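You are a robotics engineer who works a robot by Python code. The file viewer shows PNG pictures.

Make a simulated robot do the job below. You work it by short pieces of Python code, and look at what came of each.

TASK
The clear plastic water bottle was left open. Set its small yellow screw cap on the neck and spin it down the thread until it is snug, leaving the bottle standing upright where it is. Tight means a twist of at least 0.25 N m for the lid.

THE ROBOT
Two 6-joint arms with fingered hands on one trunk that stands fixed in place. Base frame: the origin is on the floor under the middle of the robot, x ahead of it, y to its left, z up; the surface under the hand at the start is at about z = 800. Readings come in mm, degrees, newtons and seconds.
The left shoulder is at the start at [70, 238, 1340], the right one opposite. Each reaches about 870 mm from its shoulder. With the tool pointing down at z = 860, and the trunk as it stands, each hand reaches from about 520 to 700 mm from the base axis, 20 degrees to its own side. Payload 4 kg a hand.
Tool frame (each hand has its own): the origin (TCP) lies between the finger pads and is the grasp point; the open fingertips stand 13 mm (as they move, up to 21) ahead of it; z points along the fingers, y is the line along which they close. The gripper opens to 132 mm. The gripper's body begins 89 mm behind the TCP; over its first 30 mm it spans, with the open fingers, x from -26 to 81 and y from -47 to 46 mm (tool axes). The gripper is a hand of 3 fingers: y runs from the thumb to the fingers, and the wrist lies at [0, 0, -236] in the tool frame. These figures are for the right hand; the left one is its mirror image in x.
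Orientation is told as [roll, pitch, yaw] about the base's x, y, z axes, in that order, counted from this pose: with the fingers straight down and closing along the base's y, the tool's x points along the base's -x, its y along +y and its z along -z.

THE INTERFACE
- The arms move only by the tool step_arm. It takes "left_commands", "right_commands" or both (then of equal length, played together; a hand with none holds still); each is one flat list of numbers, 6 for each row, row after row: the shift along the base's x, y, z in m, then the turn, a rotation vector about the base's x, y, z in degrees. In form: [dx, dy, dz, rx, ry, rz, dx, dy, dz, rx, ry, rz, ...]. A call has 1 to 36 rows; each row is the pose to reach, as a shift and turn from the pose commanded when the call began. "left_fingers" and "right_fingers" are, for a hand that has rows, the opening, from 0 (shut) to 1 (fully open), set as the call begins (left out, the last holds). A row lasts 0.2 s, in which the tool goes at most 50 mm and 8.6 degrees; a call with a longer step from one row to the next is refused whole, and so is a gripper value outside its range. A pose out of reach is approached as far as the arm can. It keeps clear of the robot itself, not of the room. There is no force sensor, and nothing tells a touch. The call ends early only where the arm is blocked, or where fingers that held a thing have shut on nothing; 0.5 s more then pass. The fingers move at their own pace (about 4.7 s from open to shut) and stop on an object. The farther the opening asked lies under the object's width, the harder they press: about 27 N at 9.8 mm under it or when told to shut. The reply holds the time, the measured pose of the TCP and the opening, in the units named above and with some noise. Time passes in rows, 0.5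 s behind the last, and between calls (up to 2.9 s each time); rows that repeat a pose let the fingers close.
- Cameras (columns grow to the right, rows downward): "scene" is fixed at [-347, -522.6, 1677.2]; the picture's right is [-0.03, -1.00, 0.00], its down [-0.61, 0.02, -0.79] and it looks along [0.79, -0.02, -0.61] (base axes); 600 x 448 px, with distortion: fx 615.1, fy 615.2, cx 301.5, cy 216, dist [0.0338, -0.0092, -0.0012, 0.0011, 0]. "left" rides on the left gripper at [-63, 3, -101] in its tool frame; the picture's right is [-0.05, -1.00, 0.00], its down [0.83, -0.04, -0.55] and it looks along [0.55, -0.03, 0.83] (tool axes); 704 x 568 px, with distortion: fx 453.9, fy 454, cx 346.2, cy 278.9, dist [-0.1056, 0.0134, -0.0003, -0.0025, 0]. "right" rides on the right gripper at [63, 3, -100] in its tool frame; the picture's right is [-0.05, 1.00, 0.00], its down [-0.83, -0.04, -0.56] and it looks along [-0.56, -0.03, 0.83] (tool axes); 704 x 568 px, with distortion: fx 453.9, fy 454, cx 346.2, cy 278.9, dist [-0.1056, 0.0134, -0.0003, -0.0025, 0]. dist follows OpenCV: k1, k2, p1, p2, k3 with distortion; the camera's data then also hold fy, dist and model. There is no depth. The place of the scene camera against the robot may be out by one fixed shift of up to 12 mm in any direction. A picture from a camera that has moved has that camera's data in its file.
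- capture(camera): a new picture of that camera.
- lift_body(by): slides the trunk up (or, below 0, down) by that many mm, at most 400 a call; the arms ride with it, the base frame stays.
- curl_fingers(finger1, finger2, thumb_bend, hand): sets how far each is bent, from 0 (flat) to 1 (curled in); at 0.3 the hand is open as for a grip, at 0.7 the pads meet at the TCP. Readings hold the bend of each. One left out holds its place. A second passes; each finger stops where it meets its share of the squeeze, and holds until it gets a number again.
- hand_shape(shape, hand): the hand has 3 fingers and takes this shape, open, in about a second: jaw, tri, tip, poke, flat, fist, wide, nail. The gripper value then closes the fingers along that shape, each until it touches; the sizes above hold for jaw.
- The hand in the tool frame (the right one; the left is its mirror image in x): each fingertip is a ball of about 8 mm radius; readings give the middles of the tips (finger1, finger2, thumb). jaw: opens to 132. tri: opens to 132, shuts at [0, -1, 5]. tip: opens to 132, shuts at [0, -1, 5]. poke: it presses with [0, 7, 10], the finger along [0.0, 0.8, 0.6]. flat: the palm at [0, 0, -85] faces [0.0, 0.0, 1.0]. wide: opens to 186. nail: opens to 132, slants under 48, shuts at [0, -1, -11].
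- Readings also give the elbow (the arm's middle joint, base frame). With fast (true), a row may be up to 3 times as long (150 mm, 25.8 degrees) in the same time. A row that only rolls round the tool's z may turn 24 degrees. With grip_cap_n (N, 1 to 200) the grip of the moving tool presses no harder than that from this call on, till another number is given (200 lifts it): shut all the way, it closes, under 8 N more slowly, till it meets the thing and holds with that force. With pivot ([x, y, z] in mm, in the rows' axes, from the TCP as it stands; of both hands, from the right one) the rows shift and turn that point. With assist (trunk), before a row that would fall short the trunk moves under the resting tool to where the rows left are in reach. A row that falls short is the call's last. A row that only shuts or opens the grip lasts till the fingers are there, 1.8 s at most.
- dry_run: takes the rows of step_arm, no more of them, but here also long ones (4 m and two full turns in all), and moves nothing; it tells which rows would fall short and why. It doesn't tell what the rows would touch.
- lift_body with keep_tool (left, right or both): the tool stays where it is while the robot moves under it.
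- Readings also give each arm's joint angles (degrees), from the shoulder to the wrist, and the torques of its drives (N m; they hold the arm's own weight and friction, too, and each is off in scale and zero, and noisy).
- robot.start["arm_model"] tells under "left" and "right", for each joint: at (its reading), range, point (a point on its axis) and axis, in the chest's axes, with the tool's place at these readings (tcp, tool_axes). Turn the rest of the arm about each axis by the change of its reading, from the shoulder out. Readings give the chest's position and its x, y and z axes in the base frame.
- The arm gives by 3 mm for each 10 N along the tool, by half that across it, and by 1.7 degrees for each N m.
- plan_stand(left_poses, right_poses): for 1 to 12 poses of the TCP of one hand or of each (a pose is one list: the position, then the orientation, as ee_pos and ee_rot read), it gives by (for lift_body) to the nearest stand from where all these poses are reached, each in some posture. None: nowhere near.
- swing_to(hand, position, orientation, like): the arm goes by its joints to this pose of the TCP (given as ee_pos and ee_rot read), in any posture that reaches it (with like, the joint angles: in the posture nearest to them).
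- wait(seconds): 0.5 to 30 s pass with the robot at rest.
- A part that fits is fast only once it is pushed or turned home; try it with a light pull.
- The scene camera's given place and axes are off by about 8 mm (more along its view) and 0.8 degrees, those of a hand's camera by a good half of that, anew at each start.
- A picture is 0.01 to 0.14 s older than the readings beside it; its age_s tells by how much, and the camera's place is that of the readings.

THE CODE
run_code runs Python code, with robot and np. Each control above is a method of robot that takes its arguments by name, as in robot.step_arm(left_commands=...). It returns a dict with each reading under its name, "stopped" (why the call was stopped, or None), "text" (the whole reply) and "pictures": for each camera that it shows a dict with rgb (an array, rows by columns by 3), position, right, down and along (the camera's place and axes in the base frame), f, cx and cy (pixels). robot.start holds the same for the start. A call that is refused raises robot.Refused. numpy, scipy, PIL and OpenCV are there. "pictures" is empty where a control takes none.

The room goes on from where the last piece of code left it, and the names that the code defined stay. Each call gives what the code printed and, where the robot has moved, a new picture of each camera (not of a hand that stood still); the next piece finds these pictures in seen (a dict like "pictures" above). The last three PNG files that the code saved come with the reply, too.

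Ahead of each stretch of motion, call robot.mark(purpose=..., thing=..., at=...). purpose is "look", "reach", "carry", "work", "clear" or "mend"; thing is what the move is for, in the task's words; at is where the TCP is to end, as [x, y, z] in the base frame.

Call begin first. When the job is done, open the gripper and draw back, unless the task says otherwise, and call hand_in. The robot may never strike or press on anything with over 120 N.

Request:
begin()

```text
The code runs in /workdir/runs/start0.
t: 0.0
left_ee_pos: [410.7, 361.2, 1137.2]
left_ee_rot: [0.0, 0.1, 0.0]
left_opening: 132.0
left_shape: jaw
left_bend: [0.3, 0.3, 0.3]
left_fingertips: [[-12.2, 74.3, 4.7], [12.7, 73.5, 4.8], [0.1, -74.7, 3.4]]
left_joint angles: [-16.6, 136.7, 0.0, 121.7, -56.1, 52.4, -63.0]
left_joint torques: [8.42, 6.33, -0.55, -2.9, -0.02, 0.06, -0.02]
left_elbow: [165.1, 456.4, 1553.9]
right_ee_pos: [436.1, -473.7, 1138.4]
right_ee_rot: [0.0, 0.2, -0.1]
right_opening: 132.0
right_shape: jaw
right_bend: [0.3, 0.3, 0.3]
right_fingertips: [[12.1, 74.0, 5.6], [-11.8, 74.2, 4.8], [-0.6, -75.2, 4.1]]
right_joint angles: [-14.3, 118.1, 0.0, 105.2, -66.3, 69.0, 104.3]
right_joint torques: [6.59, 13.58, -0.2, -3.65, 0.06, 0.04, 0.11]
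right_elbow: [131.8, -520.2, 1481.8]
trunk travel left (down, up): [-785.0, 155.0]
chest position: [3.4, -0.9, 1340.0]
chest axes: [[1.0, 0.0004, -0.002], [-0.0004, 1.0, 0.0003], [0.002, -0.0003, 1.0]]
at 0 s; pictures: scene, right, left
```

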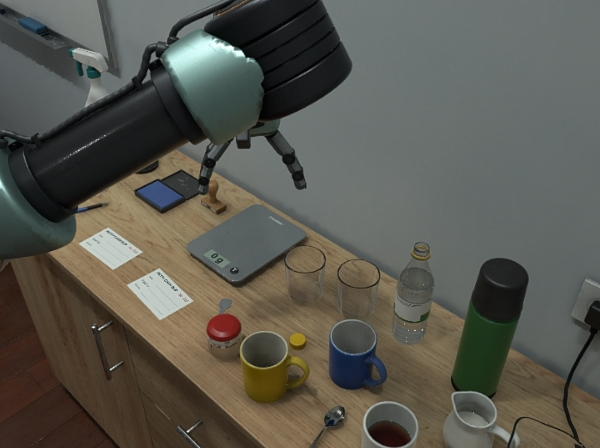

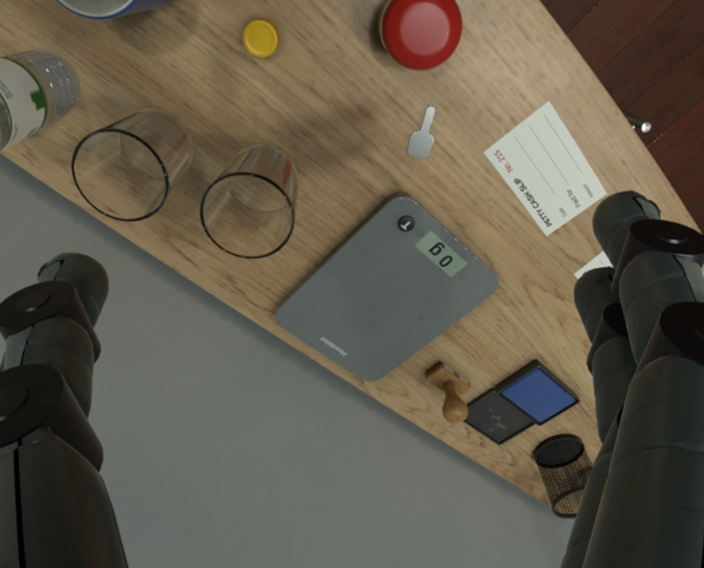

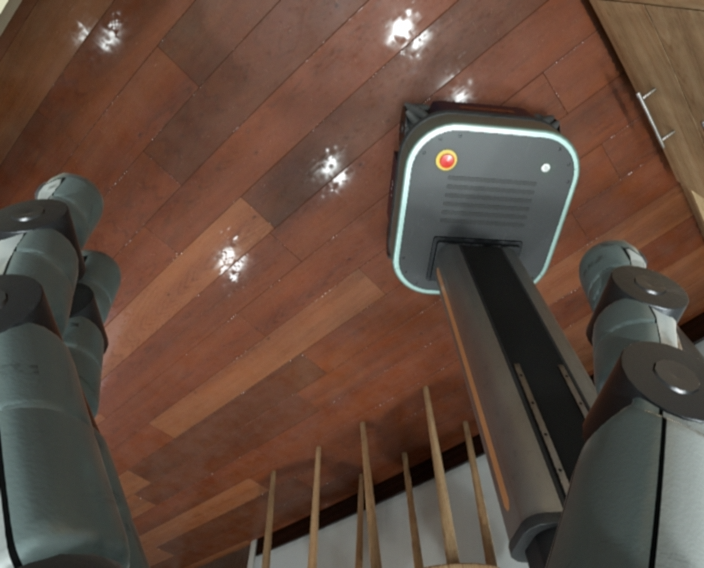

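```python
import cv2, json
from PIL import Image
S=robot.start
for k,v in S.items():
    if k not in('pictures','text'): print(k, v)
for c,p in S['pictures'].items():
    print(c,{k:v for k,v in p.items() if k!='rgb'})
print([m for m in dir(robot) if not m.startswith('_')])
def crop(p,box,sc,name):
    im=Image.fromarray(p['rgb']).crop(box)
    im=im.resize((int(im.width*sc),int(im.height*sc)),Image.BICUBIC); im.save(name)
crop(S['pictures']['scene'],(200,210,560,448),3.5,'a.png')
crop(S['pictures']['right'],(0,0,480,300),2.5,'b.png')
```

```text
stopped None
t 0.0
left_ee_pos [410.7, 361.2, 1137.2]
left_ee_rot [0.0, 0.1, 0.0]
left_opening 132.0
left_shape jaw
left_bend [0.3, 0.3, 0.3]
left_fingertips [[-12.2, 74.3, 4.7], [12.7, 73.5, 4.8], [0.1, -74.7, 3.4]]
left_joint angles [-16.6, 136.7, 0.0, 121.7, -56.1, 52.4, -63.0]
left_joint torques [8.42, 6.33, -0.55, -2.9, -0.02, 0.06, -0.02]
left_elbow [165.1, 456.4, 1553.9]
right_ee_pos [436.1, -473.7, 1138.4]
right_ee_rot [0.0, 0.2, -0.1]
right_opening 132.0
right_shape jaw
right_bend [0.3, 0.3, 0.3]
right_fingertips [[12.1, 74.0, 5.6], [-11.8, 74.2, 4.8], [-0.6, -75.2, 4.1]]
right_joint angles [-14.3, 118.1, 0.0, 105.2, -66.3, 69.0, 104.3]
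right_joint torques [6.59, 13.58, -0.2, -3.65, 0.06, 0.04, 0.11]
right_elbow [131.8, -520.2, 1481.8]
trunk travel left (down, up) [-785.0, 155.0]
chest position [3.4, -0.9, 1340.0]
chest axes [[1.0, 0.0004, -0.002], [-0.0004, 1.0, 0.0003], [0.002, -0.0003, 1.0]]
arm_model {'left': {'at': [-16.62, 136.66, 0.0, 121.66, -56.07, 52.41, -62.97], 'range': [[-66.0, 170.0], [-23.0, 147.0], [0.0, 0.0], [2.0, 144.0], [-164.0, 164.0], [-115.0, 115.0], [-172.0, 172.0]], 'point': [[67.3, 168.3, 0.5], [67.3, 238.1, 0.5], [87.2, 304.1, 67.5], [162.2, 458.2, 215.4], [254.0, 439.3, 167.4], [405.8, 362.0, 37.0], [406.0, 362.0, -18.0]], 'axis': [[0.0, -1.0, 0.0003], [0.9588, -0.0001, -0.2841], [0.0, 0.0, 0.0], [-0.195, 0.7271, -0.6583], [-0.7077, 0.3604, 0.6077], [0.4546, 0.8907, 0.0011], [-0.003, 0.0003, 1.0]], 'slides': [False, False, False, False, False, False, False], 'tcp': [406.5, 361.9, -199.3], 'tool_axes': [[-1.0, 0.0001, -0.003], [0.0001, 1.0, -0.0003], [0.003, -0.0003, -1.0]]}, 'right': {'at': [-14.28, 118.06, 0.0, 105.17, -66.32, 69.0, 104.3], 'range': [[-66.0, 170.0], [-23.0, 147.0], [0.0, 0.0], [2.0, 144.0], [-164.0, 164.0], [-115.0, 115.0], [-172.0, 172.0]], 'point': [[67.3, -167.4, 0.6], [67.3, -237.2, 0.7], [78.4, -322.1, 44.5], [133.2, -520.0, 139.6], [235.6, -522.2, 115.0], [429.8, -472.7, 38.7], [430.0, -472.7, -16.3]], 'axis': [[0.0, -1.0, 0.0003], [-0.9696, 0.0001, 0.2448], [0.0, 0.0, 0.0], [0.216, 0.4706, 0.8555], [0.9056, 0.2309, -0.3557], [-0.2474, 0.9689, -0.0011], [0.003, -0.0003, -1.0]], 'slides': [False, False, False, False, False, False, False], 'tcp': [430.5, -472.8, -197.7], 'tool_axes': [[-1.0, -0.0004, -0.003], [-0.0004, 1.0, -0.0003], [0.003, -0.0003, -1.0]]}}
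scene {'position': array([-347. , -522.6, 1677.2]), 'right': array([-0.025 , -0.9997,  0.    ]), 'down': array([-0.6099,  0.0153, -0.7923]), 'along': array([ 0.7921, -0.0198, -0.6101]), 'f': 615.1, 'cx': 301.5, 'cy': 216.0, 'fy': 615.2, 'dist': array([ 0.0338, -0.0092, -0.0012,  0.0011,  0.    ]), 'model': 'radial', 'age_s': 0.084}
right {'position': array([ 373.3, -470.4, 1240.1]), 'right': array([0.0527, 0.9986, 0.0019]), 'down': array([ 0.8315, -0.0449,  0.5537]), 'along': array([ 0.553 , -0.0276, -0.8327]), 'f': 453.9, 'cx': 346.2, 'cy': 278.9, 'fy': 454.0, 'dist': array([-0.1056,  0.0134, -0.0003, -0.0025,  0.    ]), 'model': 'radial', 'age_s': 0.037}
left {'position': array([ 474.8,  364.2, 1237.6]), 'right': array([ 0.0514, -0.9986, -0.0013]), 'down': array([-0.8296, -0.0435,  0.5566]), 'along': array([-0.5558, -0.0275, -0.8308]), 'f': 453.9, 'cx': 346.2, 'cy': 278.9, 'fy': 454.0, 'dist': array([-0.1056,  0.0134, -0.0003, -0.0025,  0.    ]), 'model': 'radial', 'age_s': 0.034}
['Refused', 'start']
at 0 s; pictures: a.png, b.png
```

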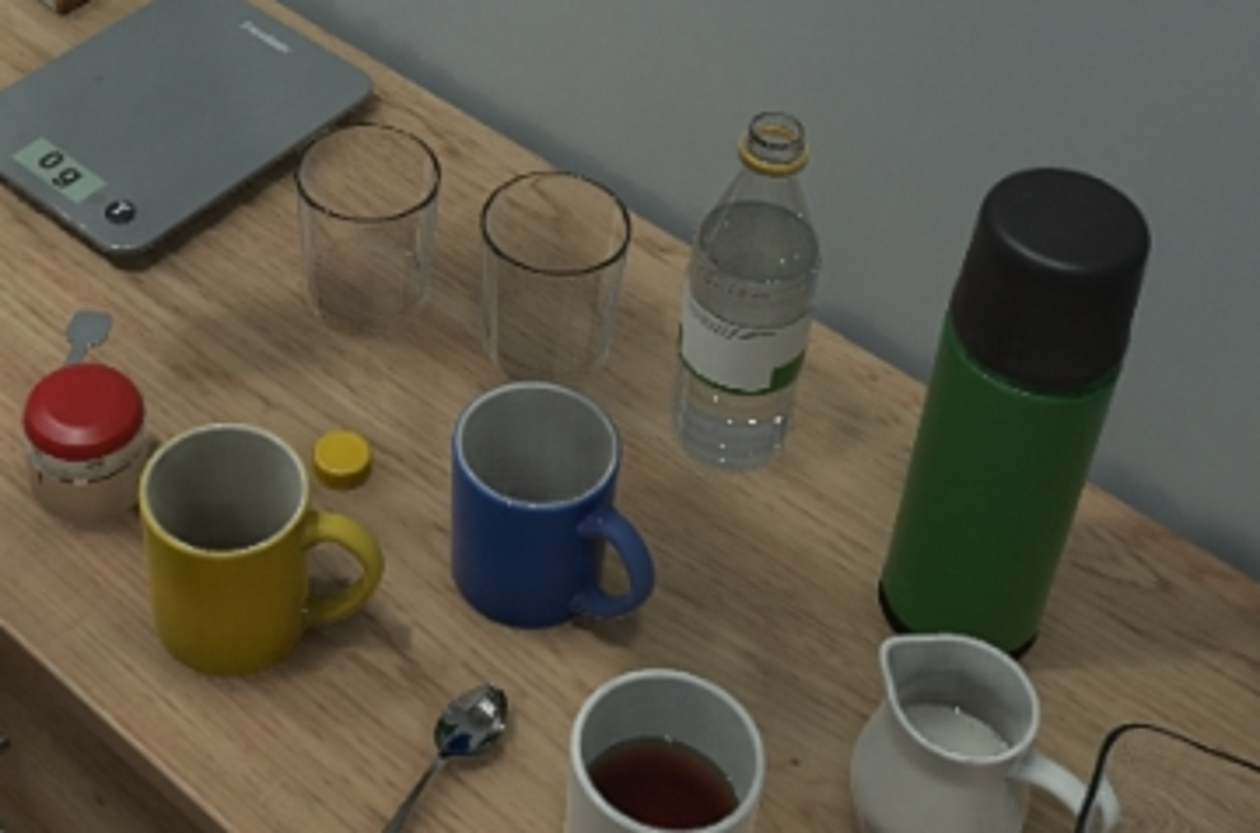

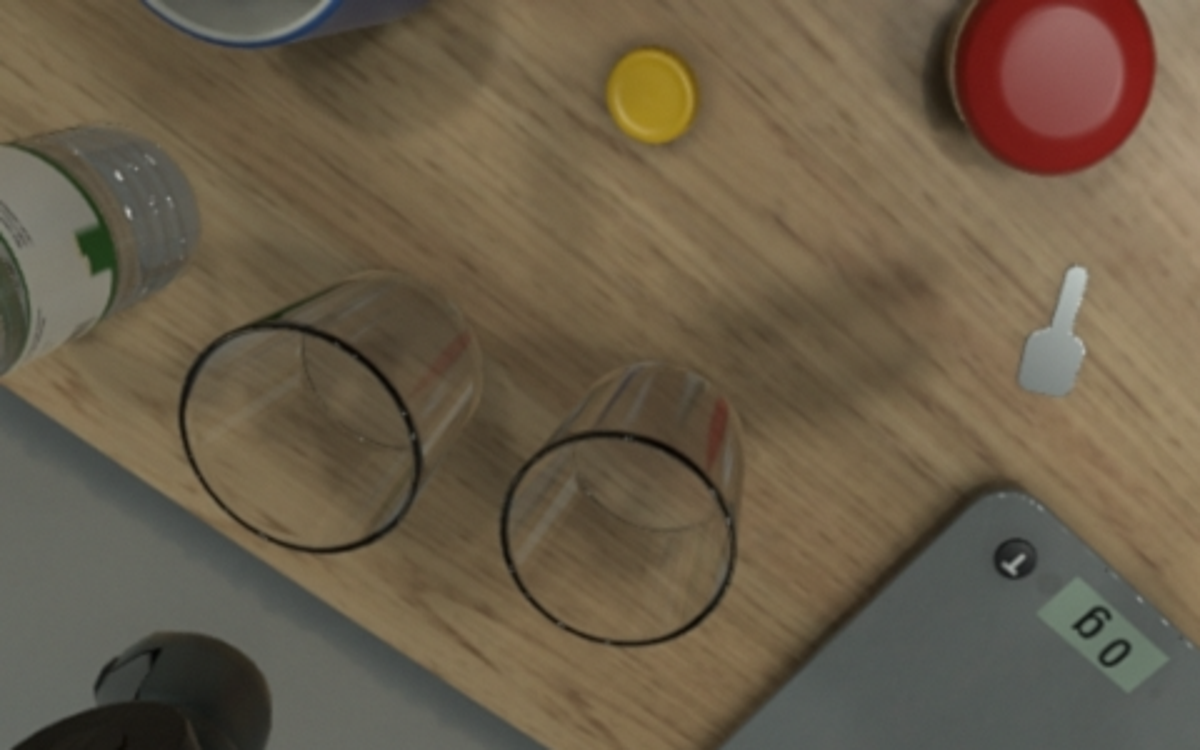

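```python
from scipy.spatial.transform import Rotation as Rot
def K(p): return np.array([[p['f'],0,p['cx']],[0,p['fy'],p['cy']],[0,0,1.]])
def RM(p):
    M=np.array([p['right'],p['down'],p['along']],float)
    u,s,vt=np.linalg.svd(M); return u@vt
def ray(p,uv):
    n=cv2.undistortPointsIter(np.array([[uv]],float),K(p),np.array(p['dist'],float),None,None,(3,50,1e-9))[0,0]
    d=RM(p).T@np.array([n[0],n[1],1.]); return np.array(p['position'],float),d/np.linalg.norm(d)
def atz(p,uv,z):
    o,d=ray(p,uv); return o+d*(z-o[2])/d[2]
def proj(p,X):
    X=np.atleast_2d(np.array(X,float)); c=(RM(p)@(X-p['position']).T).T
    r,_=cv2.projectPoints(c,np.zeros(3),np.zeros(3),K(p),np.array(p['dist'],float)); return r[:,0,:]
def tri(obs):
    A=np.zeros((3,3));b=np.zeros(3);rs=[ray(p,uv) for p,uv in obs]
    for o,d in rs:
        M=np.eye(3)-np.outer(d,d);A+=M;b+=M@o
    X=np.linalg.solve(A,b)
    return X.round(1),[round(float(np.linalg.norm(np.cross(X-o,d))),1) for o,d in rs]
sc=S['pictures']['scene'];r0=S['pictures']['right']
A=lambda x,y:(200+(x+.5)/3.5-.5,210+(y+.5)/3.5-.5)
B=lambda x,y:((x+.5)/2.5-.5,(y+.5)/2.5-.5)
for n,a,b in [('cap',A(343,452),B(651,95)),('red',A(84,402),B(1060,72)),('glass1',A(368,171),B(619,538)),('glass2',A(556,222),B(300,437)),('key',A(88,327),B(1051,361)),('T',A(121,211),B(1015,558)),('0g',A(59,168),B(1103,634))]:
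    print(n,tri([(sc,a),(r0,b)]))
for n,a,b in [('slip c',(192,300),(485,152)),('slip d',(160,320),(549,101)),('slip e',(159,267),(547,236))]:
    print(n,tri([(sc,a),(r0,b)]))
```

```text
cap (array([ 404.1, -538.9,  818.7]), [4.8, 4.8])
red (array([ 402. , -407.8,  860. ]), [4.3, 4.3])
glass1 (array([ 527. , -554.4,  905. ]), [4.3, 4.3])
glass2 (array([ 485.8, -651.1,  904.1]), [3.6, 3.6])
key (array([ 509.8, -398.8,  803.4]), [5.6, 5.6])
T (array([ 585.7, -413.9,  821.7]), [5.6, 5.6])
0g (array([ 626.9, -374.2,  818.4]), [5.9, 5.9])
slip c (array([ 522.5, -332.4,  799.4]), [5.5, 5.5])
slip d (array([ 474.3, -274.5,  795.6]), [3.7, 3.7])
slip e (array([ 625.9, -248.9,  794. ]), [4.5, 4.5])
at 0 s; pictures: none, as the robot has not moved
```

```python
for n,a,zs in [('bottle base',A(735,430),[802]),('mouth',A(777,128),[980,1000,1010,1020]),('bluerim',A(537,443),[890,900]),('bluebase',A(527,570),[802]),('yelrim',A(224,487),[890,900]),('yelbase',A(227,615),[802]),('thermos base',A(958,610),[802]),('thermos top',A(1066,222),[1040,1060,1080]),('white',A(665,740),[890]),('jug',A(965,695),[900]),('spoon',A(470,720),[805]),('yelhandle',A(380,560),[850]),('bluehandle',A(650,570),[850]),('wall1',A(430,90),[802]),('wall2',A(1250,580),[802]),('front1',A(0,630),[802]),('front2',A(230,830),[802])]:
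    print(n,[atz(sc,a,z).round(0) for z in zs])
for n,b in [('wall',(0,155)),('wall',(540,500)),('bb',B(140,215)),('front',(545,0)),('front',(700,225))]:
    print(n,atz(r0,b,802).round(0))
ims=[robot.capture(camera='scene')['pictures']['scene'] for i in range(8)]
avg=np.mean([i['rgb'].astype(float) for i in ims],0)
sc0=dict(ims[0]);sc0['rgb']=avg.astype(np.uint8)
g=dict(sc0);g['rgb']=(255*(avg/255)**0.7).astype(np.uint8)
crop(g,(375,232,455,352),9,'a.png')
crop(g,(0,0,600,448),2,'b.png')
crop(g,(270,320,325,365),16,'c.png')
```

```text
bottle base [array([ 427., -744.,  802.])]
mouth [array([ 467., -752.,  980.]), array([ 443., -746., 1000.]), array([ 432., -743., 1010.]), array([ 420., -739., 1020.])]
bluerim [array([ 344., -626.,  890.]), array([ 335., -625.,  900.])]
bluebase [array([ 338., -625.,  802.])]
yelrim [array([ 320., -477.,  890.]), array([ 312., -478.,  900.])]
yelbase [array([ 315., -476.,  802.])]
thermos base [array([ 310., -834.,  802.])]
thermos top [array([ 331., -845., 1040.]), array([ 310., -835., 1060.]), array([ 289., -825., 1080.])]
white [array([ 181., -664.,  890.])]
jug [array([ 193., -791.,  900.])]
spoon [array([ 251., -590.,  805.])]
yelhandle [array([ 308., -550.,  850.])]
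bluehandle [array([ 299., -677.,  850.])]
wall1 [array([ 717., -596.,  802.])]
wall2 [array([ 325., -982.,  802.])]
front1 [array([ 309., -365.,  802.])]
front2 [array([ 199., -480.,  802.])]
wall [ 491. -835.  802.]
wall [1174. -152.  802.]
bb [ 430. -747.  802.]
front [ 385. -298.  802.]
front [612. -72. 802.]
at 0 s; pictures: a.png, b.png, c.png
```

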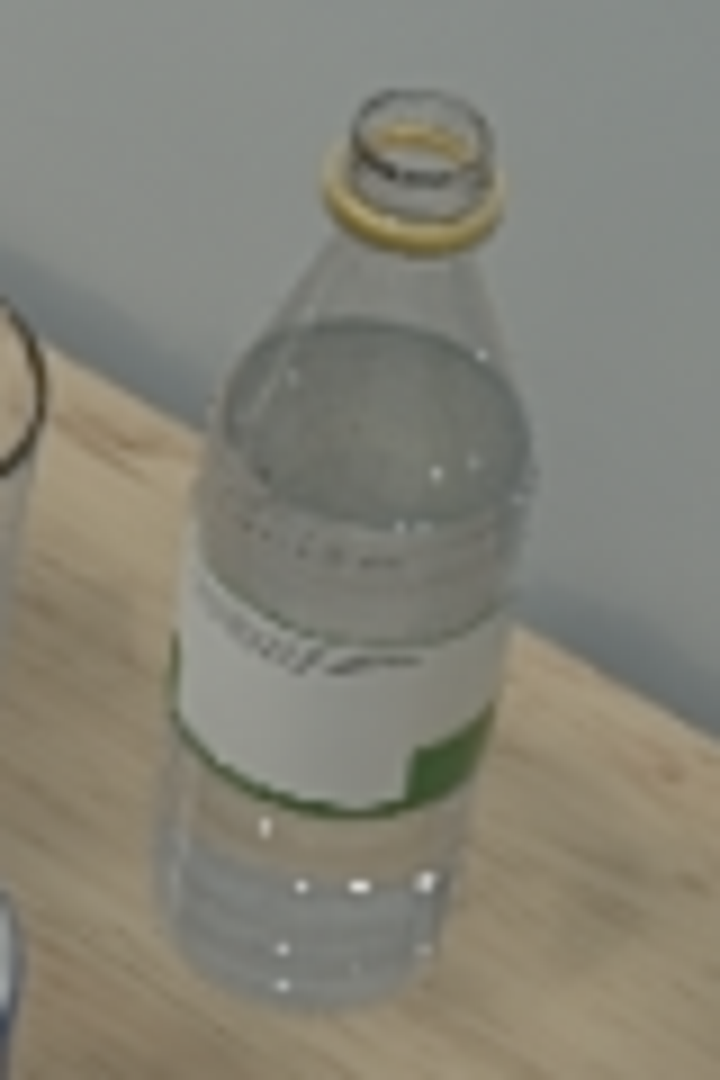

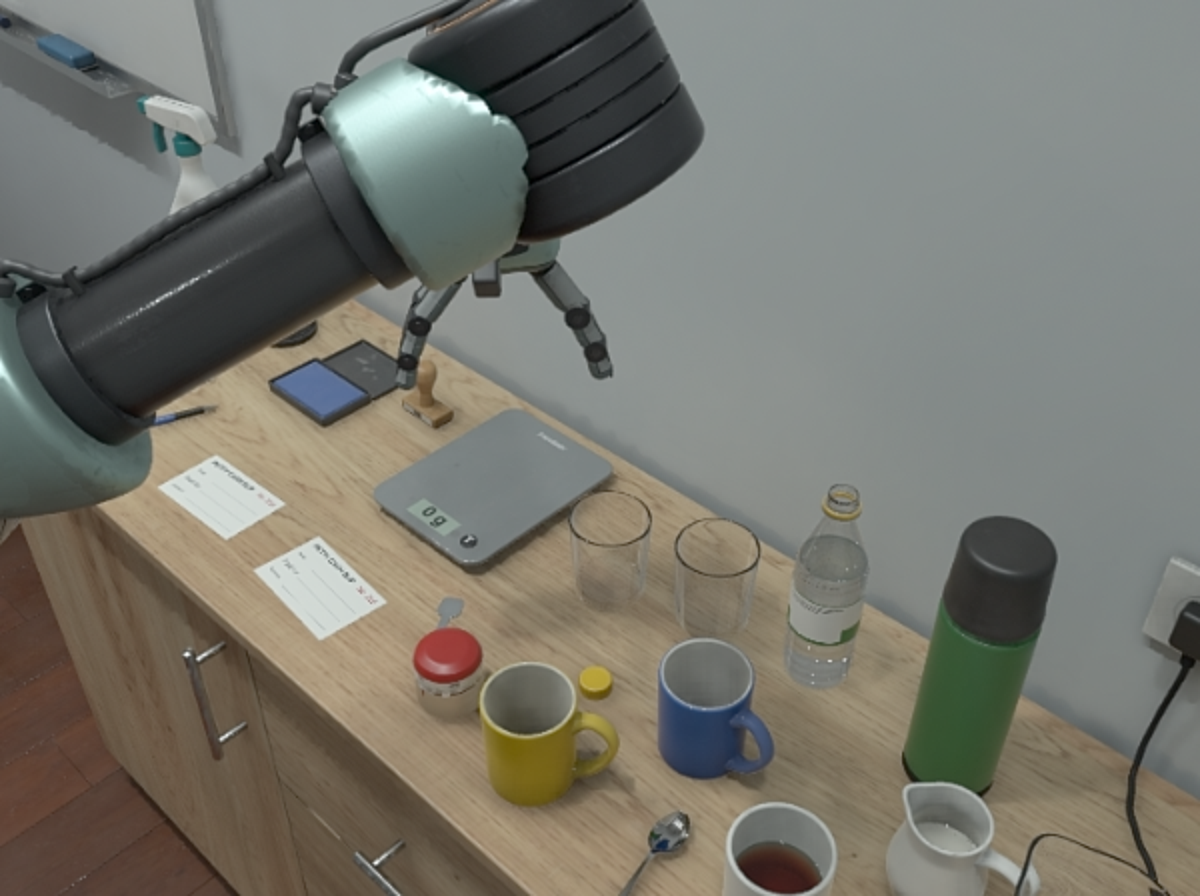

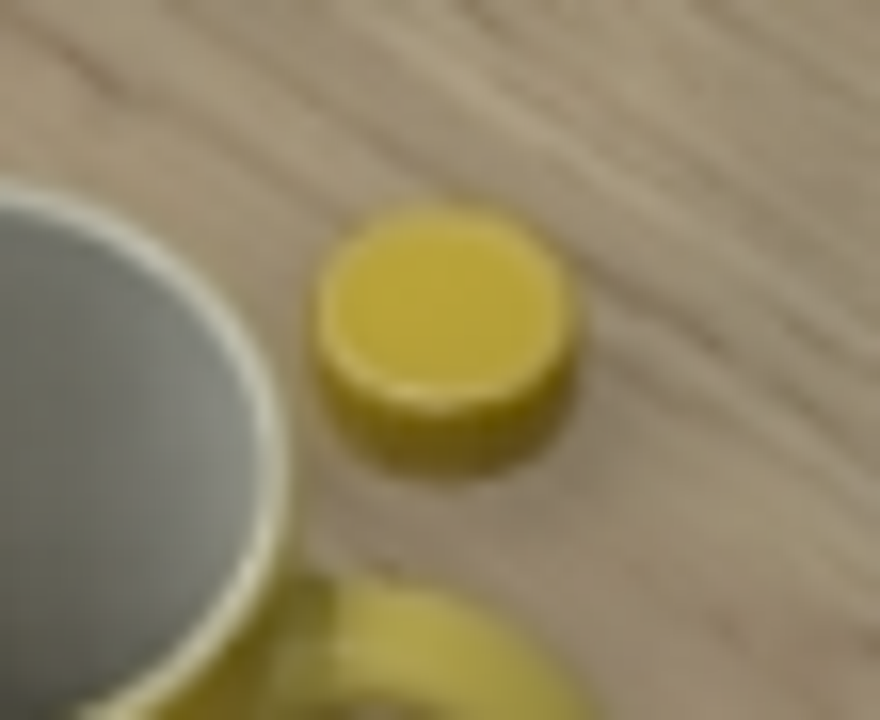

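```python
def show(f,**k):
    try:
        r=f(**k);print(r['text']);return r
    except robot.Refused as e: print('REFUSED',e)
show(robot.plan_stand,right_poses=[[404,-539,820,0,0,0],[428,-745,1015,0,0,0],[428,-745,1060,0,0,180],[428,-745,1000,0,0,-90]])
show(robot.plan_stand,left_poses=[[428,-745,940,-90,0,20]])
show(robot.dry_run,right_commands=[-.032,-.065,-.2,0,0,0, -.032,-.065,-.318,0,0,0, -.032,-.065,-.15,0,0,0, -.02,-.15,-.08,0,0,100, -.008,-.271,-.08,0,0,179,-.008,-.271,-.13,0,0,179])
AM=S['arm_model']['right']
def fk(q):
    T=np.eye(4);pts=[]
    for i in range(7):
        a=np.array(AM['axis'][i]);p=np.array(AM['point'][i]);pts.append((T@np.r_[p,1])[:3])
        if np.linalg.norm(a)<.5: continue
        R=Rot.from_rotvec(a/np.linalg.norm(a)*np.radians(q[i]-AM['at'][i])).as_matrix()
        M=np.eye(4);M[:3,:3]=R;M[:3,3]=p-R@p;T=T@M
    return (T@np.r_[AM['tcp'],1])[:3],T[:3,:3]@np.array(AM['tool_axes']).T,pts
R0=np.diag([-1.,1,-1])
def Rtool(rpy): return Rot.from_euler('xyz',rpy,degrees=True).as_matrix()@R0
from scipy.optimize import least_squares
def ik(P,rpy,q0,cz=1340):
    idx=[0,1,3,4,5,6]
    def f(x):
        q=np.zeros(7);q[idx]=x;p,R,_=fk(q)
        return np.r_[p+[3.4,-.9,cz]-np.array(P),200*Rot.from_matrix(R@Rtool(rpy).T).as_rotvec()]
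    s=least_squares(f,np.array(q0)[idx]);q=np.zeros(7);q[idx]=s.x;return q,np.linalg.norm(s.fun)
for cz in (1340,1290,1250):
    q=S['right_joint angles']
    for P in ([420,-500,1000],[404,-539,820],[404,-539,1000],[415,-640,1060],[428,-745,1060],[428,-745,1010]):
        q,e=ik(P,[0,0,0],q,cz);print(cz,P,q.round(0),round(e,1),(fk(q)[2][3]+[3,0,cz]).round(0))
```

```text
by: None
by: None
right hand would fall short: row 2, 3 (row 2: joint 1 at its end (1 is at the shoulder); short by 51.0 mm and 0.0 degrees; another posture of the arm reaches the last pose; with assist the robot looks for a place from which the rows are in reach)
right fingertips at the last pose, as now bent (base frame): [[436.0, -818.0, 1005.0], [412.0, -818.0, 1005.0], [427.0, -669.0, 1006.0]]
1340 [420, -500, 1000] [-36. 114.   0. 101. -74.  51. 104.] 0.0 [ 171. -529. 1430.]
1340 [404, -539, 820] [-81. 133.   0.  78. -20.  19.  63.] 0.0 [ 293. -470. 1345.]
1340 [404, -539, 1000] [-25.  99.   0.  98. -85.  64.  99.] 0.0 [ 117. -554. 1371.]
1340 [415, -640, 1060] [   9.   76.    0.   78. -105.   96.   79.] 0.0 [ 112. -548. 1270.]
1340 [428, -745, 1060] [  50.   59.    0.   37. -145.  102.   46.] 0.0 [ 215. -513. 1258.]
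1340 [428, -745, 1010] [  47.   57.    0.   32. -145.   95.   45.] 0.0 [ 218. -507. 1245.]
1290 [420, -500, 1000] [-23. 108.   0. 104. -78.  64. 105.] 0.0 [ 135. -542. 1369.]
1290 [404, -539, 820] [-68. 126.   0.  86. -46.  25.  82.] 0.0 [ 257. -496. 1334.]
1290 [404, -539, 1000] [ -9.  90.   0.  99. -91.  82.  99.] 5.5 [ 100. -558. 1286.]
1290 [415, -640, 1060] [  15.   78.    0.   79. -105.  103.   79.] 0.0 [ 117. -551. 1234.]
1290 [428, -745, 1060] [  56.   60.    0.   38. -150.  107.   45.] 0.0 [ 221. -514. 1226.]
1290 [428, -745, 1010] [  50.   59.    0.   37. -145.  102.   46.] 0.0 [ 215. -513. 1208.]
1250 [420, -500, 1000] [-14. 105.   0. 104. -79.  73. 105.] 0.0 [ 119. -547. 1323.]
1250 [404, -539, 820] [-57. 120.   0.  91. -61.  33.  91.] 0.0 [ 219. -516. 1313.]
1250 [404, -539, 1000] [ -3.  90.   0.  99. -90.  89.  99.] 8.1 [ 100. -558. 1249.]
1250 [415, -640, 1060] [  24.   76.    0.   78. -109.  111.   78.] 0.0 [ 129. -548. 1192.]
1250 [428, -745, 1060] [  64.   59.    0.   37. -156.  112.   43.] 0.0 [ 231. -513. 1206.]
1250 [428, -745, 1010] [  55.   60.    0.   38. -149.  106.   45.] 0.0 [ 219. -514. 1182.]
at 0 s; pictures: scene
```

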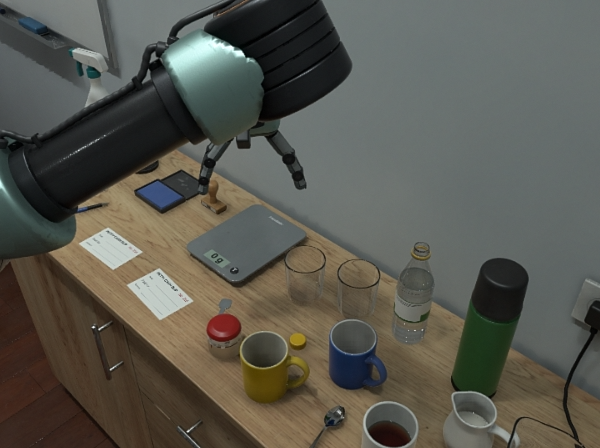

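```python
for P in ([404,-539,820,0,0,0],[428,-745,1015,0,0,0],[428,-745,1060,0,0,180],[428,-745,1040,0,0,180],[428,-745,1000,0,0,-90]):
    print(P,end=' ');show(robot.plan_stand,right_poses=[P])
show(robot.plan_stand,right_poses=[[404,-539,820,0,0,0],[428,-745,1015,0,0,0]])
for cz in (1280,1270,1260):
    q=S['right_joint angles']
    for P in ([420,-500,1000],[404,-539,930],[404,-539,818],[404,-539,900],[406,-560,950],[410,-600,1000],[415,-640,1030],[422,-700,1045],[428,-745,1045],[428,-745,1010],[433,-752,1010]):
        q,e=ik(P,[0,0,0],q,cz);print(cz,P,q.round(0),round(e,1),(fk(q)[2][3]+[3,0,cz]).round(0))
```

```text
[404, -539, 820, 0, 0, 0] by: -100.0
[428, -745, 1015, 0, 0, 0] by: None
[428, -745, 1060, 0, 0, 180] by: None
[428, -745, 1040, 0, 0, 180] by: None
[428, -745, 1000, 0, 0, -90] by: None
by: None
1280 [420, -500, 1000] [-20. 107.   0. 104. -79.  66. 105.] 0.0 [ 130. -544. 1357.]
1280 [404, -539, 930] [-30. 102.   0.  98. -82.  59.  99.] 0.0 [ 129. -551. 1324.]
1280 [404, -539, 818] [-66. 125.   0.  87. -50.  26.  84.] 0.0 [ 250. -500. 1329.]
1280 [404, -539, 900] [-41. 110.   0.  96. -75.  48.  97.] 0.0 [ 164. -539. 1343.]
1280 [406, -560, 950] [-21.  96.   0.  95. -86.  68.  95.] 0.0 [ 110. -556. 1301.]
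1280 [410, -600, 1000] [ -8.  90.   0.  88. -90.  83.  88.] 1.2 [ 100. -558. 1277.]
1280 [415, -640, 1030] [-17. 102.   0.  79. -75.  76.  79.] 0.0 [ 119. -550. 1337.]
1280 [422, -700, 1045] [-35. 113.   0.  60. -53.  71.  61.] 0.0 [ 167. -531. 1369.]
1280 [428, -745, 1045] [-55. 120.   0.  39. -31.  73.  45.] 0.0 [ 220. -514. 1348.]
1280 [428, -745, 1010] [-62. 120.   0.  38. -26.  70.  43.] 0.0 [ 228. -513. 1331.]
1280 [433, -752, 1010] [-69. 122.   0.  30. -19.  72.  40.] 0.0 [ 241. -508. 1315.]
1270 [420, -500, 1000] [-18. 106.   0. 104. -79.  69. 105.] 0.0 [ 126. -546. 1345.]
1270 [404, -539, 930] [-25.  99.   0.  98. -85.  64.  99.] 0.0 [ 117. -554. 1301.]
1270 [404, -539, 818] [-63. 123.   0.  88. -54.  28.  87.] 0.0 [ 241. -505. 1324.]
1270 [404, -539, 900] [-37. 107.   0.  96. -77.  51.  98.] 0.0 [ 152. -543. 1329.]
1270 [406, -560, 950] [-14.  90.   0.  95. -91.  76.  95.] 0.7 [  99. -558. 1263.]
1270 [410, -600, 1000] [ -6.  90.   0.  88. -90.  85.  88.] 1.9 [ 100. -558. 1268.]
1270 [415, -640, 1030] [-15. 102.   0.  79. -75.  78.  79.] 0.0 [ 116. -551. 1327.]
1270 [422, -700, 1045] [-33. 113.   0.  60. -54.  72.  61.] 0.0 [ 165. -531. 1361.]
1270 [428, -745, 1045] [-54. 120.   0.  38. -32.  74.  45.] 0.0 [ 218. -514. 1342.]
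1270 [428, -745, 1010] [-60. 120.   0.  38. -27.  71.  44.] 0.0 [ 225. -514. 1326.]
1270 [433, -752, 1010] [-67. 122.   0.  31. -20.  73.  40.] 0.0 [ 239. -508. 1310.]
1260 [420, -500, 1000] [-16. 105.   0. 104. -79.  71. 105.] 0.0 [ 122. -547. 1333.]
1260 [404, -539, 930] [-14.  87.   0.  99. -95.  77.  99.] 0.0 [  96. -557. 1240.]
1260 [404, -539, 818] [  -4.   58.    0.   89. -122.   86.   89.] 0.0 [  90. -510. 1091.]
1260 [404, -539, 900] [  -8.   75.    0.   97. -106.   84.   97.] 0.0 [  89. -547. 1175.]
1260 [406, -560, 950] [-13.  90.   0.  95. -91.  78.  95.] 2.2 [  99. -558. 1254.]
1260 [410, -600, 1000] [ -4.  90.   0.  88. -90.  86.  88.] 2.5 [ 100. -558. 1259.]
1260 [415, -640, 1030] [-14. 102.   0.  79. -76.  79.  79.] 0.0 [ 115. -551. 1319.]
1260 [422, -700, 1045] [-32. 114.   0.  60. -54.  73.  61.] 0.0 [ 163. -531. 1354.]
1260 [428, -745, 1045] [-53. 120.   0.  38. -33.  76.  46.] 0.0 [ 217. -514. 1336.]
1260 [428, -745, 1010] [-58. 120.   0.  38. -29.  72.  44.] 0.0 [ 223. -514. 1321.]
1260 [433, -752, 1010] [-65. 122.   0.  31. -22.  74.  41.] 0.0 [ 237. -509. 1306.]
at 0 s; pictures: scene
```

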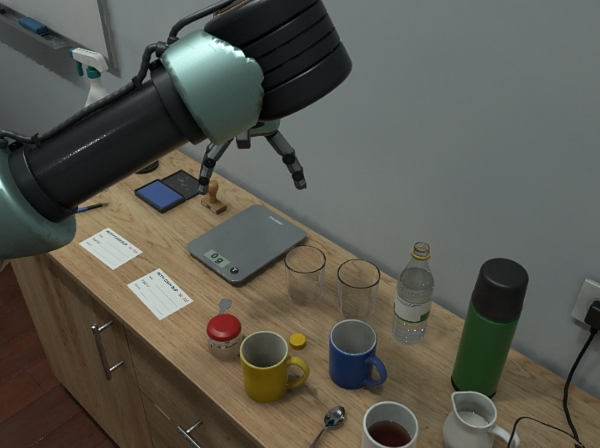

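```python
for cz in (1230,1220,1200):
    q=S['right_joint angles']
    for P in ([436,-474,1138-1340+cz],[425,-510,950],[412,-535,890],[404,-539,850],[404,-539,818],[408,-539,870],[425,-550,930],[435,-580,1000],[435,-640,1040],[432,-700,1050],[428,-745,1045],[428,-745,1000],[433,-752,1000]):
        q,e=ik(P,[0,0,0],q,cz);print(cz,P,q.round(0),round(e,1),(fk(q)[2][3]+[3,0,cz]).round(0))
def cap(cam,n=4):
    rs=[robot.capture(camera=cam) for i in range(n)]
    ps=[r['pictures'][cam] for r in rs]
    p=dict(ps[0]);p['rgb']=np.mean([i['rgb'].astype(float) for i in ps],0).round().astype(np.uint8)
    for k in('position','right','down','along'): p[k]=np.mean([i[k] for i in ps],0)
    p['rs']=[{k:v for k,v in r.items() if k!='pictures'} for r in rs]
    return p
V={}
V['start']=cap('right',6)
print(V['start']['rs'][0]); print(V['start']['rs'][1])
```

```text
1230 [436, -474, 1028] [-16. 119.   0. 105. -65.  68. 104.] 0.0 [ 141. -517. 1373.]
1230 [425, -510, 950] [-22. 109.   0. 101. -76.  65. 102.] 0.0 [ 137. -541. 1315.]
1230 [412, -535, 890] [-31. 106.   0.  98. -78.  57.  99.] 0.0 [ 141. -545. 1291.]
1230 [404, -539, 850] [-41. 110.   0.  96. -75.  48.  97.] 0.0 [ 164. -539. 1293.]
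1230 [404, -539, 818] [-51. 116.   0.  93. -67.  38.  94.] 0.0 [ 200. -524. 1297.]
1230 [408, -539, 870] [-36. 108.   0.  96. -77.  53.  98.] 0.0 [ 151. -543. 1292.]
1230 [425, -550, 930] [-26. 107.   0.  94. -75.  63.  95.] 0.0 [ 139. -543. 1303.]
1230 [435, -580, 1000] [-18. 109.   0.  88. -70.  72.  88.] 0.0 [ 132. -540. 1322.]
1230 [435, -640, 1040] [-21. 113.   0.  74. -62.  76.  75.] 0.0 [ 143. -532. 1338.]
1230 [432, -700, 1050] [-32. 117.   0.  56. -50.  77.  60.] 0.0 [ 175. -522. 1340.]
1230 [428, -745, 1045] [-49. 121.   0.  37. -35.  79.  46.] 0.0 [ 214. -512. 1316.]
1230 [428, -745, 1000] [-55. 120.   0.  38. -31.  74.  45.] 0.0 [ 219. -514. 1300.]
1230 [433, -752, 1000] [-62. 122.   0.  31. -24.  76.  42.] 0.0 [ 234. -509. 1285.]
1220 [436, -474, 1018] [-16. 119.   0. 105. -65.  68. 104.] 0.0 [ 141. -517. 1363.]
1220 [425, -510, 950] [-20. 108.   0. 102. -76.  67. 102.] 0.0 [ 132. -542. 1304.]
1220 [412, -535, 890] [-28. 104.   0.  98. -80.  61.  99.] 0.0 [ 132. -548. 1275.]
1220 [404, -539, 850] [-37. 107.   0.  96. -77.  51.  98.] 0.0 [ 152. -543. 1279.]
1220 [404, -539, 818] [-48. 114.   0.  94. -69.  41.  95.] 0.0 [ 189. -529. 1287.]
1220 [408, -539, 870] [-32. 105.   0.  97. -79.  56.  98.] 0.0 [ 140. -546. 1276.]
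1220 [425, -550, 930] [-24. 106.   0.  95. -76.  65.  95.] 0.0 [ 133. -545. 1291.]
1220 [435, -580, 1000] [-17. 110.   0.  88. -70.  74.  88.] 0.0 [ 130. -539. 1314.]
1220 [435, -640, 1040] [-20. 114.   0.  74. -62.  77.  75.] 0.0 [ 142. -531. 1331.]
1220 [432, -700, 1050] [-32. 118.   0.  56. -50.  78.  59.] 0.0 [ 174. -520. 1333.]
1220 [428, -745, 1045] [-48. 121.   0.  36. -35.  81.  46.] 0.0 [ 214. -511. 1309.]
1220 [428, -745, 1000] [-53. 120.   0.  38. -33.  75.  45.] 0.0 [ 217. -514. 1294.]
1220 [433, -752, 1000] [-60. 122.   0.  31. -26.  77.  42.] 0.0 [ 233. -509. 1279.]
1200 [436, -474, 998] [-16. 119.   0. 105. -65.  68. 104.] 0.0 [ 141. -517. 1343.]
1200 [425, -510, 950] [-16. 107.   0. 102. -77.  71. 102.] 0.0 [ 125. -544. 1283.]
1200 [412, -535, 890] [-20.  99.   0.  99. -84.  69. 100.] 0.0 [ 116. -554. 1238.]
1200 [404, -539, 850] [-30. 102.   0.  98. -82.  59.  99.] 0.0 [ 129. -551. 1244.]
1200 [404, -539, 818] [-42. 110.   0.  95. -74.  47.  97.] 0.0 [ 166. -538. 1264.]
1200 [408, -539, 870] [-24. 100.   0.  98. -84.  65.  99.] 0.0 [ 120. -553. 1238.]
1200 [425, -550, 930] [-19. 104.   0.  95. -77.  70.  95.] 0.0 [ 124. -548. 1267.]
1200 [435, -580, 1000] [-15. 110.   0.  87. -69.  76.  88.] 0.0 [ 127. -538. 1300.]
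1200 [435, -640, 1040] [-18. 115.   0.  73. -61.  80.  74.] 0.0 [ 141. -528. 1319.]
1200 [432, -700, 1050] [-30. 119.   0.  55. -50.  80.  59.] 0.0 [ 174. -518. 1320.]
1200 [428, -745, 1045] [-47. 122.   0.  34. -35.  83.  45.] 0.0 [ 216. -509. 1294.]
1200 [428, -745, 1000] [-51. 121.   0.  38. -34.  77.  46.] 0.0 [ 215. -513. 1281.]
1200 [433, -752, 1000] [-58. 122.   0.  30. -27.  80.  42.] 0.0 [ 232. -508. 1266.]
{'stopped': None, 'text': 'taken', 'taken': ''}
{'stopped': None, 'text': 'taken', 'taken': ''}
at 0 s; pictures: none, as the robot has not moved
```

```python
LOG=[]
def rep(r):
    LOG.append({k:v for k,v in r.items() if k!='pictures'})
    print('stopped',r['stopped'],'t',r['t'])
    for k in('ee_pos','ee_rot','opening','bend','fingertips','joint angles','joint torques'): print(' ',k,r.get('right_'+k))
    print('  chest',r.get('chest position'))
    return r
robot.mark(purpose='reach',thing='yellow screw cap',at=[404,-539,820])
r=rep(robot.lift_body(by=-120));print(r['text'])
V['low']=cap('right',6)
```

```text
stopped None t 2.0
  ee_pos [434.9, -473.4, 1021.1]
  ee_rot [0.0, 0.2, 0.0]
  opening 132.0
  bend [0.3, 0.3, 0.3]
  fingertips [[12.1, 74.0, 5.6], [-11.8, 74.2, 4.8], [-0.6, -75.2, 4.1]]
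  joint angles [-14.2, 118.3, 0.0, 105.0, -66.0, 69.1, 104.0]
  joint torques [6.2, 12.8, -0.16, -3.68, -0.05, -0.06, 0.19]
  chest [3.1, 0.5, 1217.8]
t: 2.0
left_ee_pos: [410.8, 360.4, 1018.6]
left_ee_rot: [0.0, 0.1, 0.0]
left_opening: 132.0
left_shape: jaw
left_bend: [0.3, 0.3, 0.3]
left_fingertips: [[-12.2, 74.3, 4.7], [12.7, 73.5, 4.8], [0.1, -74.7, 3.4]]
left_joint angles: [-16.6, 136.9, 0.0, 121.6, -55.7, 52.4, -63.2]
left_joint torques: [7.81, 6.58, -0.17, -2.73, -0.14, -0.05, 0.05]
left_elbow: [167.5, 457.3, 1437.6]
right_ee_pos: [434.9, -473.4, 1021.1]
right_ee_rot: [0.0, 0.2, 0.0]
right_opening: 132.0
right_shape: jaw
right_bend: [0.3, 0.3, 0.3]
right_fingertips: [[12.1, 74.0, 5.6], [-11.8, 74.2, 4.8], [-0.6, -75.2, 4.1]]
right_joint angles: [-14.2, 118.3, 0.0, 105.0, -66.0, 69.1, 104.0]
right_joint torques: [6.2, 12.8, -0.16, -3.68, -0.05, -0.06, 0.19]
right_elbow: [137.1, -520.9, 1357.2]
trunk travel left (down, up): [-665.0, 275.0]
chest position: [3.1, 0.5, 1217.8]
chest axes: [[1.0, 0.0, -0.0018], [0.0, 1.0, 0.0004], [0.0018, -0.0004, 1.0]]
at 2 s; pictures: scene, right, left
```

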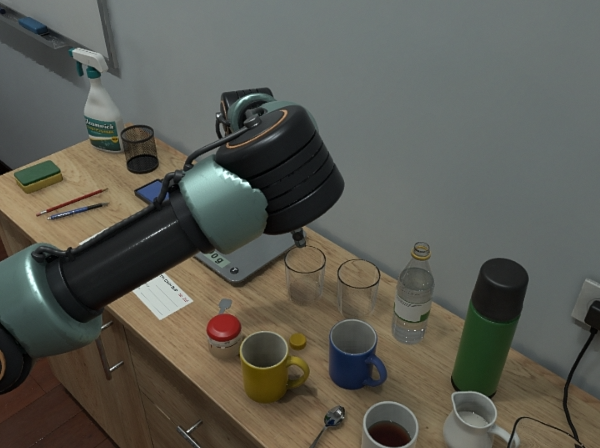

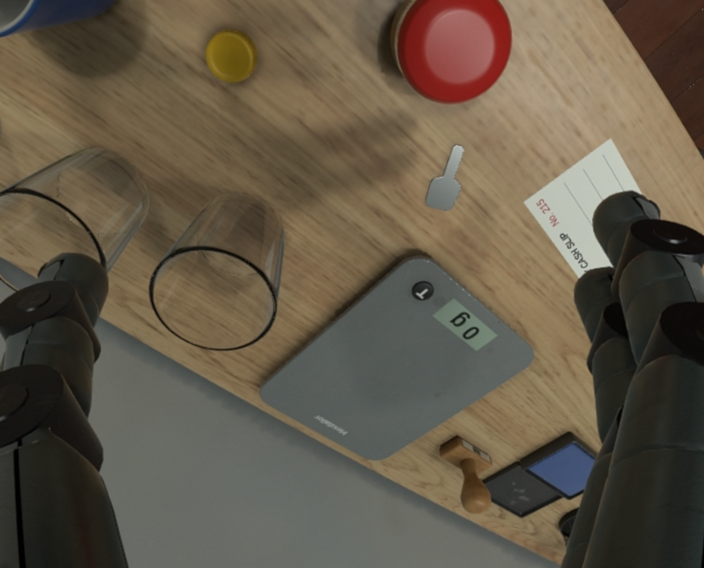

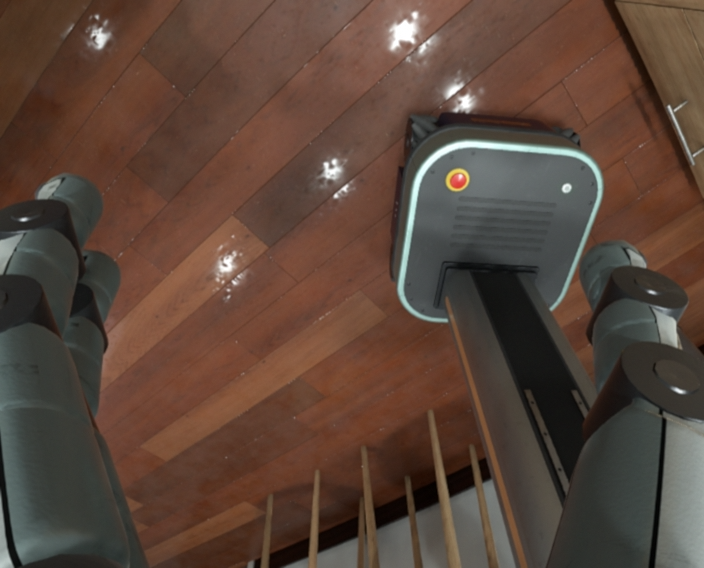

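```python
def gray(p): return cv2.cvtColor(p['rgb'],cv2.COLOR_RGB2GRAY)
def ortho(p,z,x0,x1,y0,y1,s=1.0):
    xs=np.arange(x0,x1,s);ys=np.arange(y0,y1,s)
    X,Y=np.meshgrid(xs,ys,indexing='ij');uv=proj(p,np.c_[X.ravel(),Y.ravel(),np.full(X.size,z)]).reshape(X.shape+(2,)).astype(np.float32)
    return cv2.remap(p['rgb'],uv[...,0],uv[...,1],cv2.INTER_CUBIC)
sift=cv2.SIFT_create(contrastThreshold=0.008)
def match(p,q):
    k1,d1=sift.detectAndCompute(gray(p),None);k2,d2=sift.detectAndCompute(gray(q),None)
    ms=cv2.BFMatcher().knnMatch(d1,d2,k=2)
    return [(np.array(k1[m.queryIdx].pt),np.array(k2[m.trainIdx].pt)) for m,n in ms if m.distance<.75*n.distance]
M=match(V['start'],V['low'])
P=[]
for a,b in M:
    if np.linalg.norm(a-b)<8: continue
    X,e=tri([(V['start'],a),(V['low'],b)])
    if e[0]<2 and 770<X[2]<830: P.append(np.r_[X,e[0]])
P=np.array(P);print(len(P));print(np.histogram(P[:,2],bins=np.arange(780,830,2)))
def yellow(p,roi=None):
    h=cv2.cvtColor(p['rgb'],cv2.COLOR_RGB2HSV)
    m=((h[...,0]>18)&(h[...,0]<35)&(h[...,1]>150)).astype(np.uint8)
    cs,_=cv2.findContours(m,cv2.RETR_EXTERNAL,cv2.CHAIN_APPROX_NONE)
    return sorted(cs,key=cv2.contourArea,reverse=True)
def circ(P):
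    Am=np.c_[2*P[:,:2],np.ones(len(P))];s=np.linalg.lstsq(Am,(P[:,:2]**2).sum(1),rcond=None)[0]
    r=np.sqrt(s[2]+s[0]**2+s[1]**2);return s[:2].round(1),round(r,2),np.std(np.linalg.norm(P[:,:2]-s[:2],axis=1)).round(2)
for k in V:
    c=yellow(V[k])[0][:,0,:]
    for z in(805,810,815): print(k,z,circ(np.array([atz(V[k],u,z) for u in c])))
    print(V[k]['position'])
# fingertip check
p=V['low'];T=np.array(r['right_ee_pos']);Rt=Rtool(r['right_ee_rot'])
im=cv2.resize((255*(p['rgb']/255.)**.6).astype(np.uint8),None,fx=2,fy=2,interpolation=cv2.INTER_CUBIC)
def ballout(p,C,rad):
    d=C-p['position'];L=np.linalg.norm(d);d/=L;u=np.cross(d,[0,1,0]);u/=np.linalg.norm(u);v=np.cross(d,u)
    t=np.linspace(0,2*np.pi,60)[:,None];return proj(p,C-d*rad*rad/L+rad*np.sqrt(1-(rad/L)**2)*(np.cos(t)*u+np.sin(t)*v))
for f in r['right_fingertips']:
    cv2.polylines(im,[(ballout(p,T+Rt@f,8)*2+.5).round().astype(np.int32)],True,(255,0,0),1)
Image.fromarray(im).save('a.png')
```

```text
483
(array([  0,   2,   2,   3,   2,   4,   3,   7,  23,  35,  98,  99, 102,
        36,  11,   9,   6,   2,   2,   5,  10,  17,   1,   1]), array([780, 782, 784, 786, 788, 790, 792, 794, 796, 798, 800, 802, 804,
       806, 808, 810, 812, 814, 816, 818, 820, 822, 824, 826, 828]))
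start 805 (array([ 406.3, -545.7]), np.float64(16.03), np.float64(0.32))
start 810 (array([ 405.9, -544.8]), np.float64(15.85), np.float64(0.32))
start 815 (array([ 405.5, -544. ]), np.float64(15.66), np.float64(0.31))
[ 373.3 -470.4 1240.1]
low 805 (array([ 405.9, -546.7]), np.float64(16.38), np.float64(0.47))
low 810 (array([ 405.4, -545.5]), np.float64(16.13), np.float64(0.46))
low 815 (array([ 404.8, -544.3]), np.float64(15.87), np.float64(0.45))
[ 372.5 -471.  1121.9]
at 2 s; pictures: a.png
```

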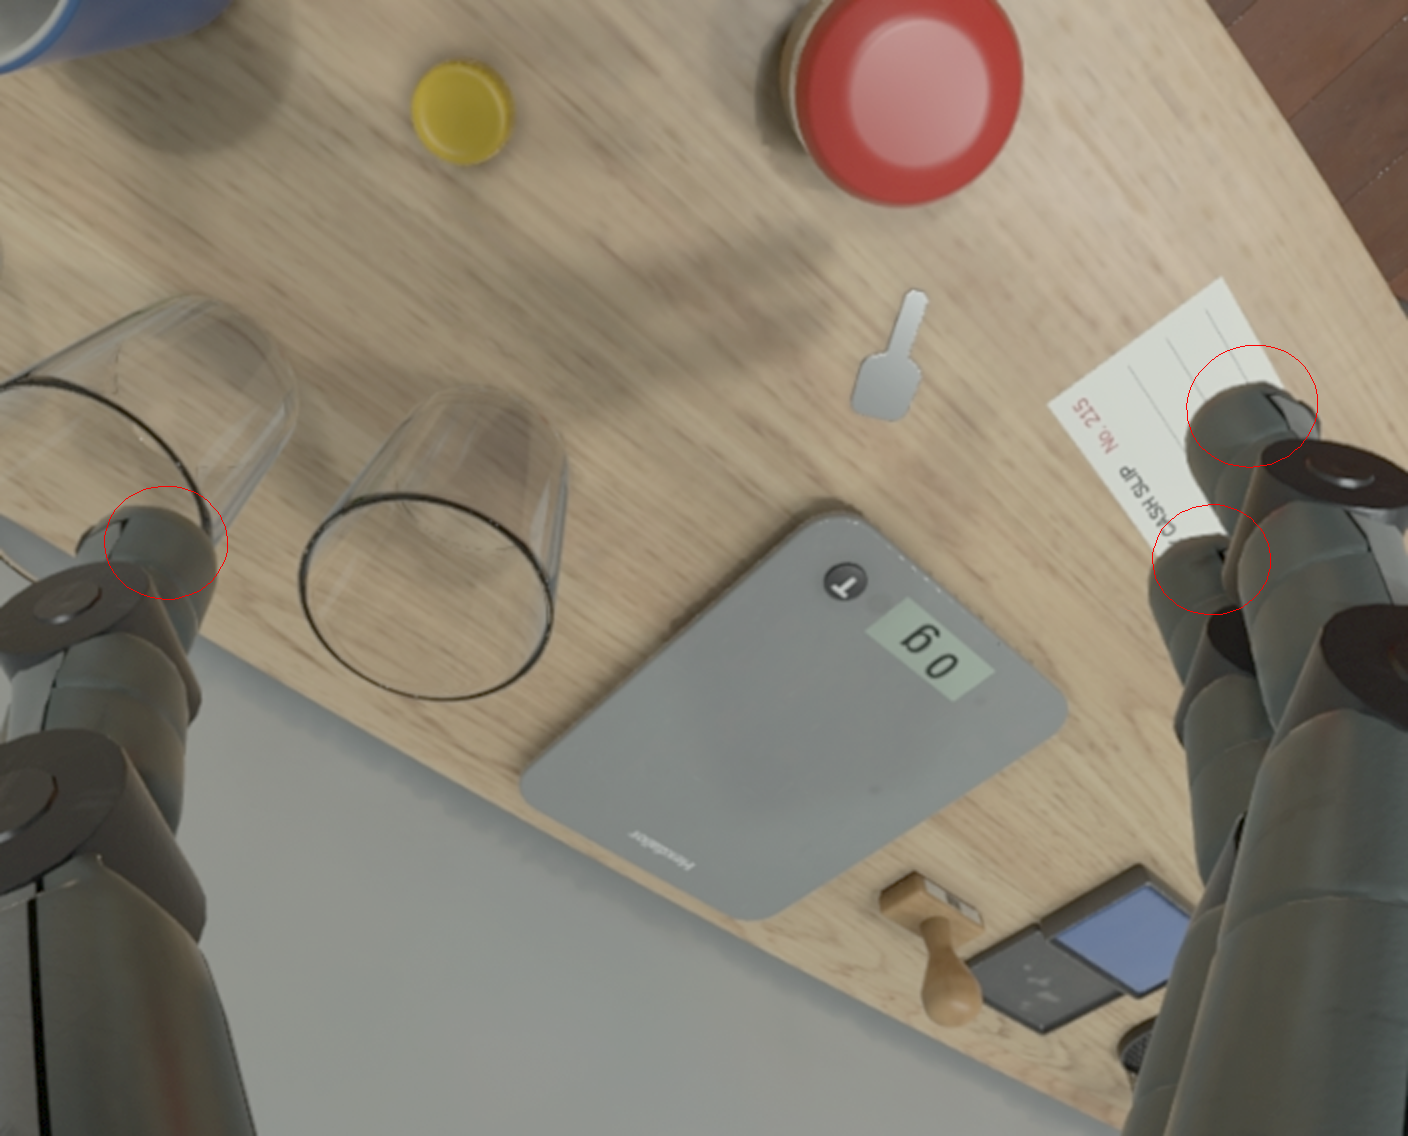

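```python
def ease(n):
    t=np.arange(1,n+1)/n;return t*t*(3-2*t)
def move(d,rv=(0,0,0),n=8,hold=0,**k):
    rows=[np.r_[np.array(d,float)*s/1000,np.array(rv,float)*s] for s in list(ease(n))+[1]*hold]
    return rep(robot.step_arm(right_commands=[float(x) for x in np.ravel(rows)],**k))
V['start']['r']={k:v for k,v in S.items() if k!='pictures'};V['low']['r']=LOG[-1]
robot.mark(purpose='reach',thing='yellow screw cap',at=[403,-543,820])
r=move(np.array([404,-542,868])-r['right_ee_pos'],(0,-0.2,0),n=13,right_fingers=0.38)
V['over']=cap('right',6);V['over']['r']=LOG[-1]
```

```text
stopped None t 5.8
  ee_pos [402.4, -542.1, 866.8]
  ee_rot [0.1, -0.2, 0.1]
  opening 49.9
  bend [0.55, 0.55, 0.55]
  fingertips [[12.7, 32.7, 4.6], [-11.6, 33.1, 4.7], [0.0, -33.2, 5.3]]
  joint angles [-25.5, 97.2, 0.0, 97.9, -86.7, 63.6, 98.7]
  joint torques [4.62, 17.12, -0.31, -0.81, 0.34, -0.35, 0.14]
  chest [3.2, 0.3, 1217.9]
at 6 s; pictures: scene, right
```

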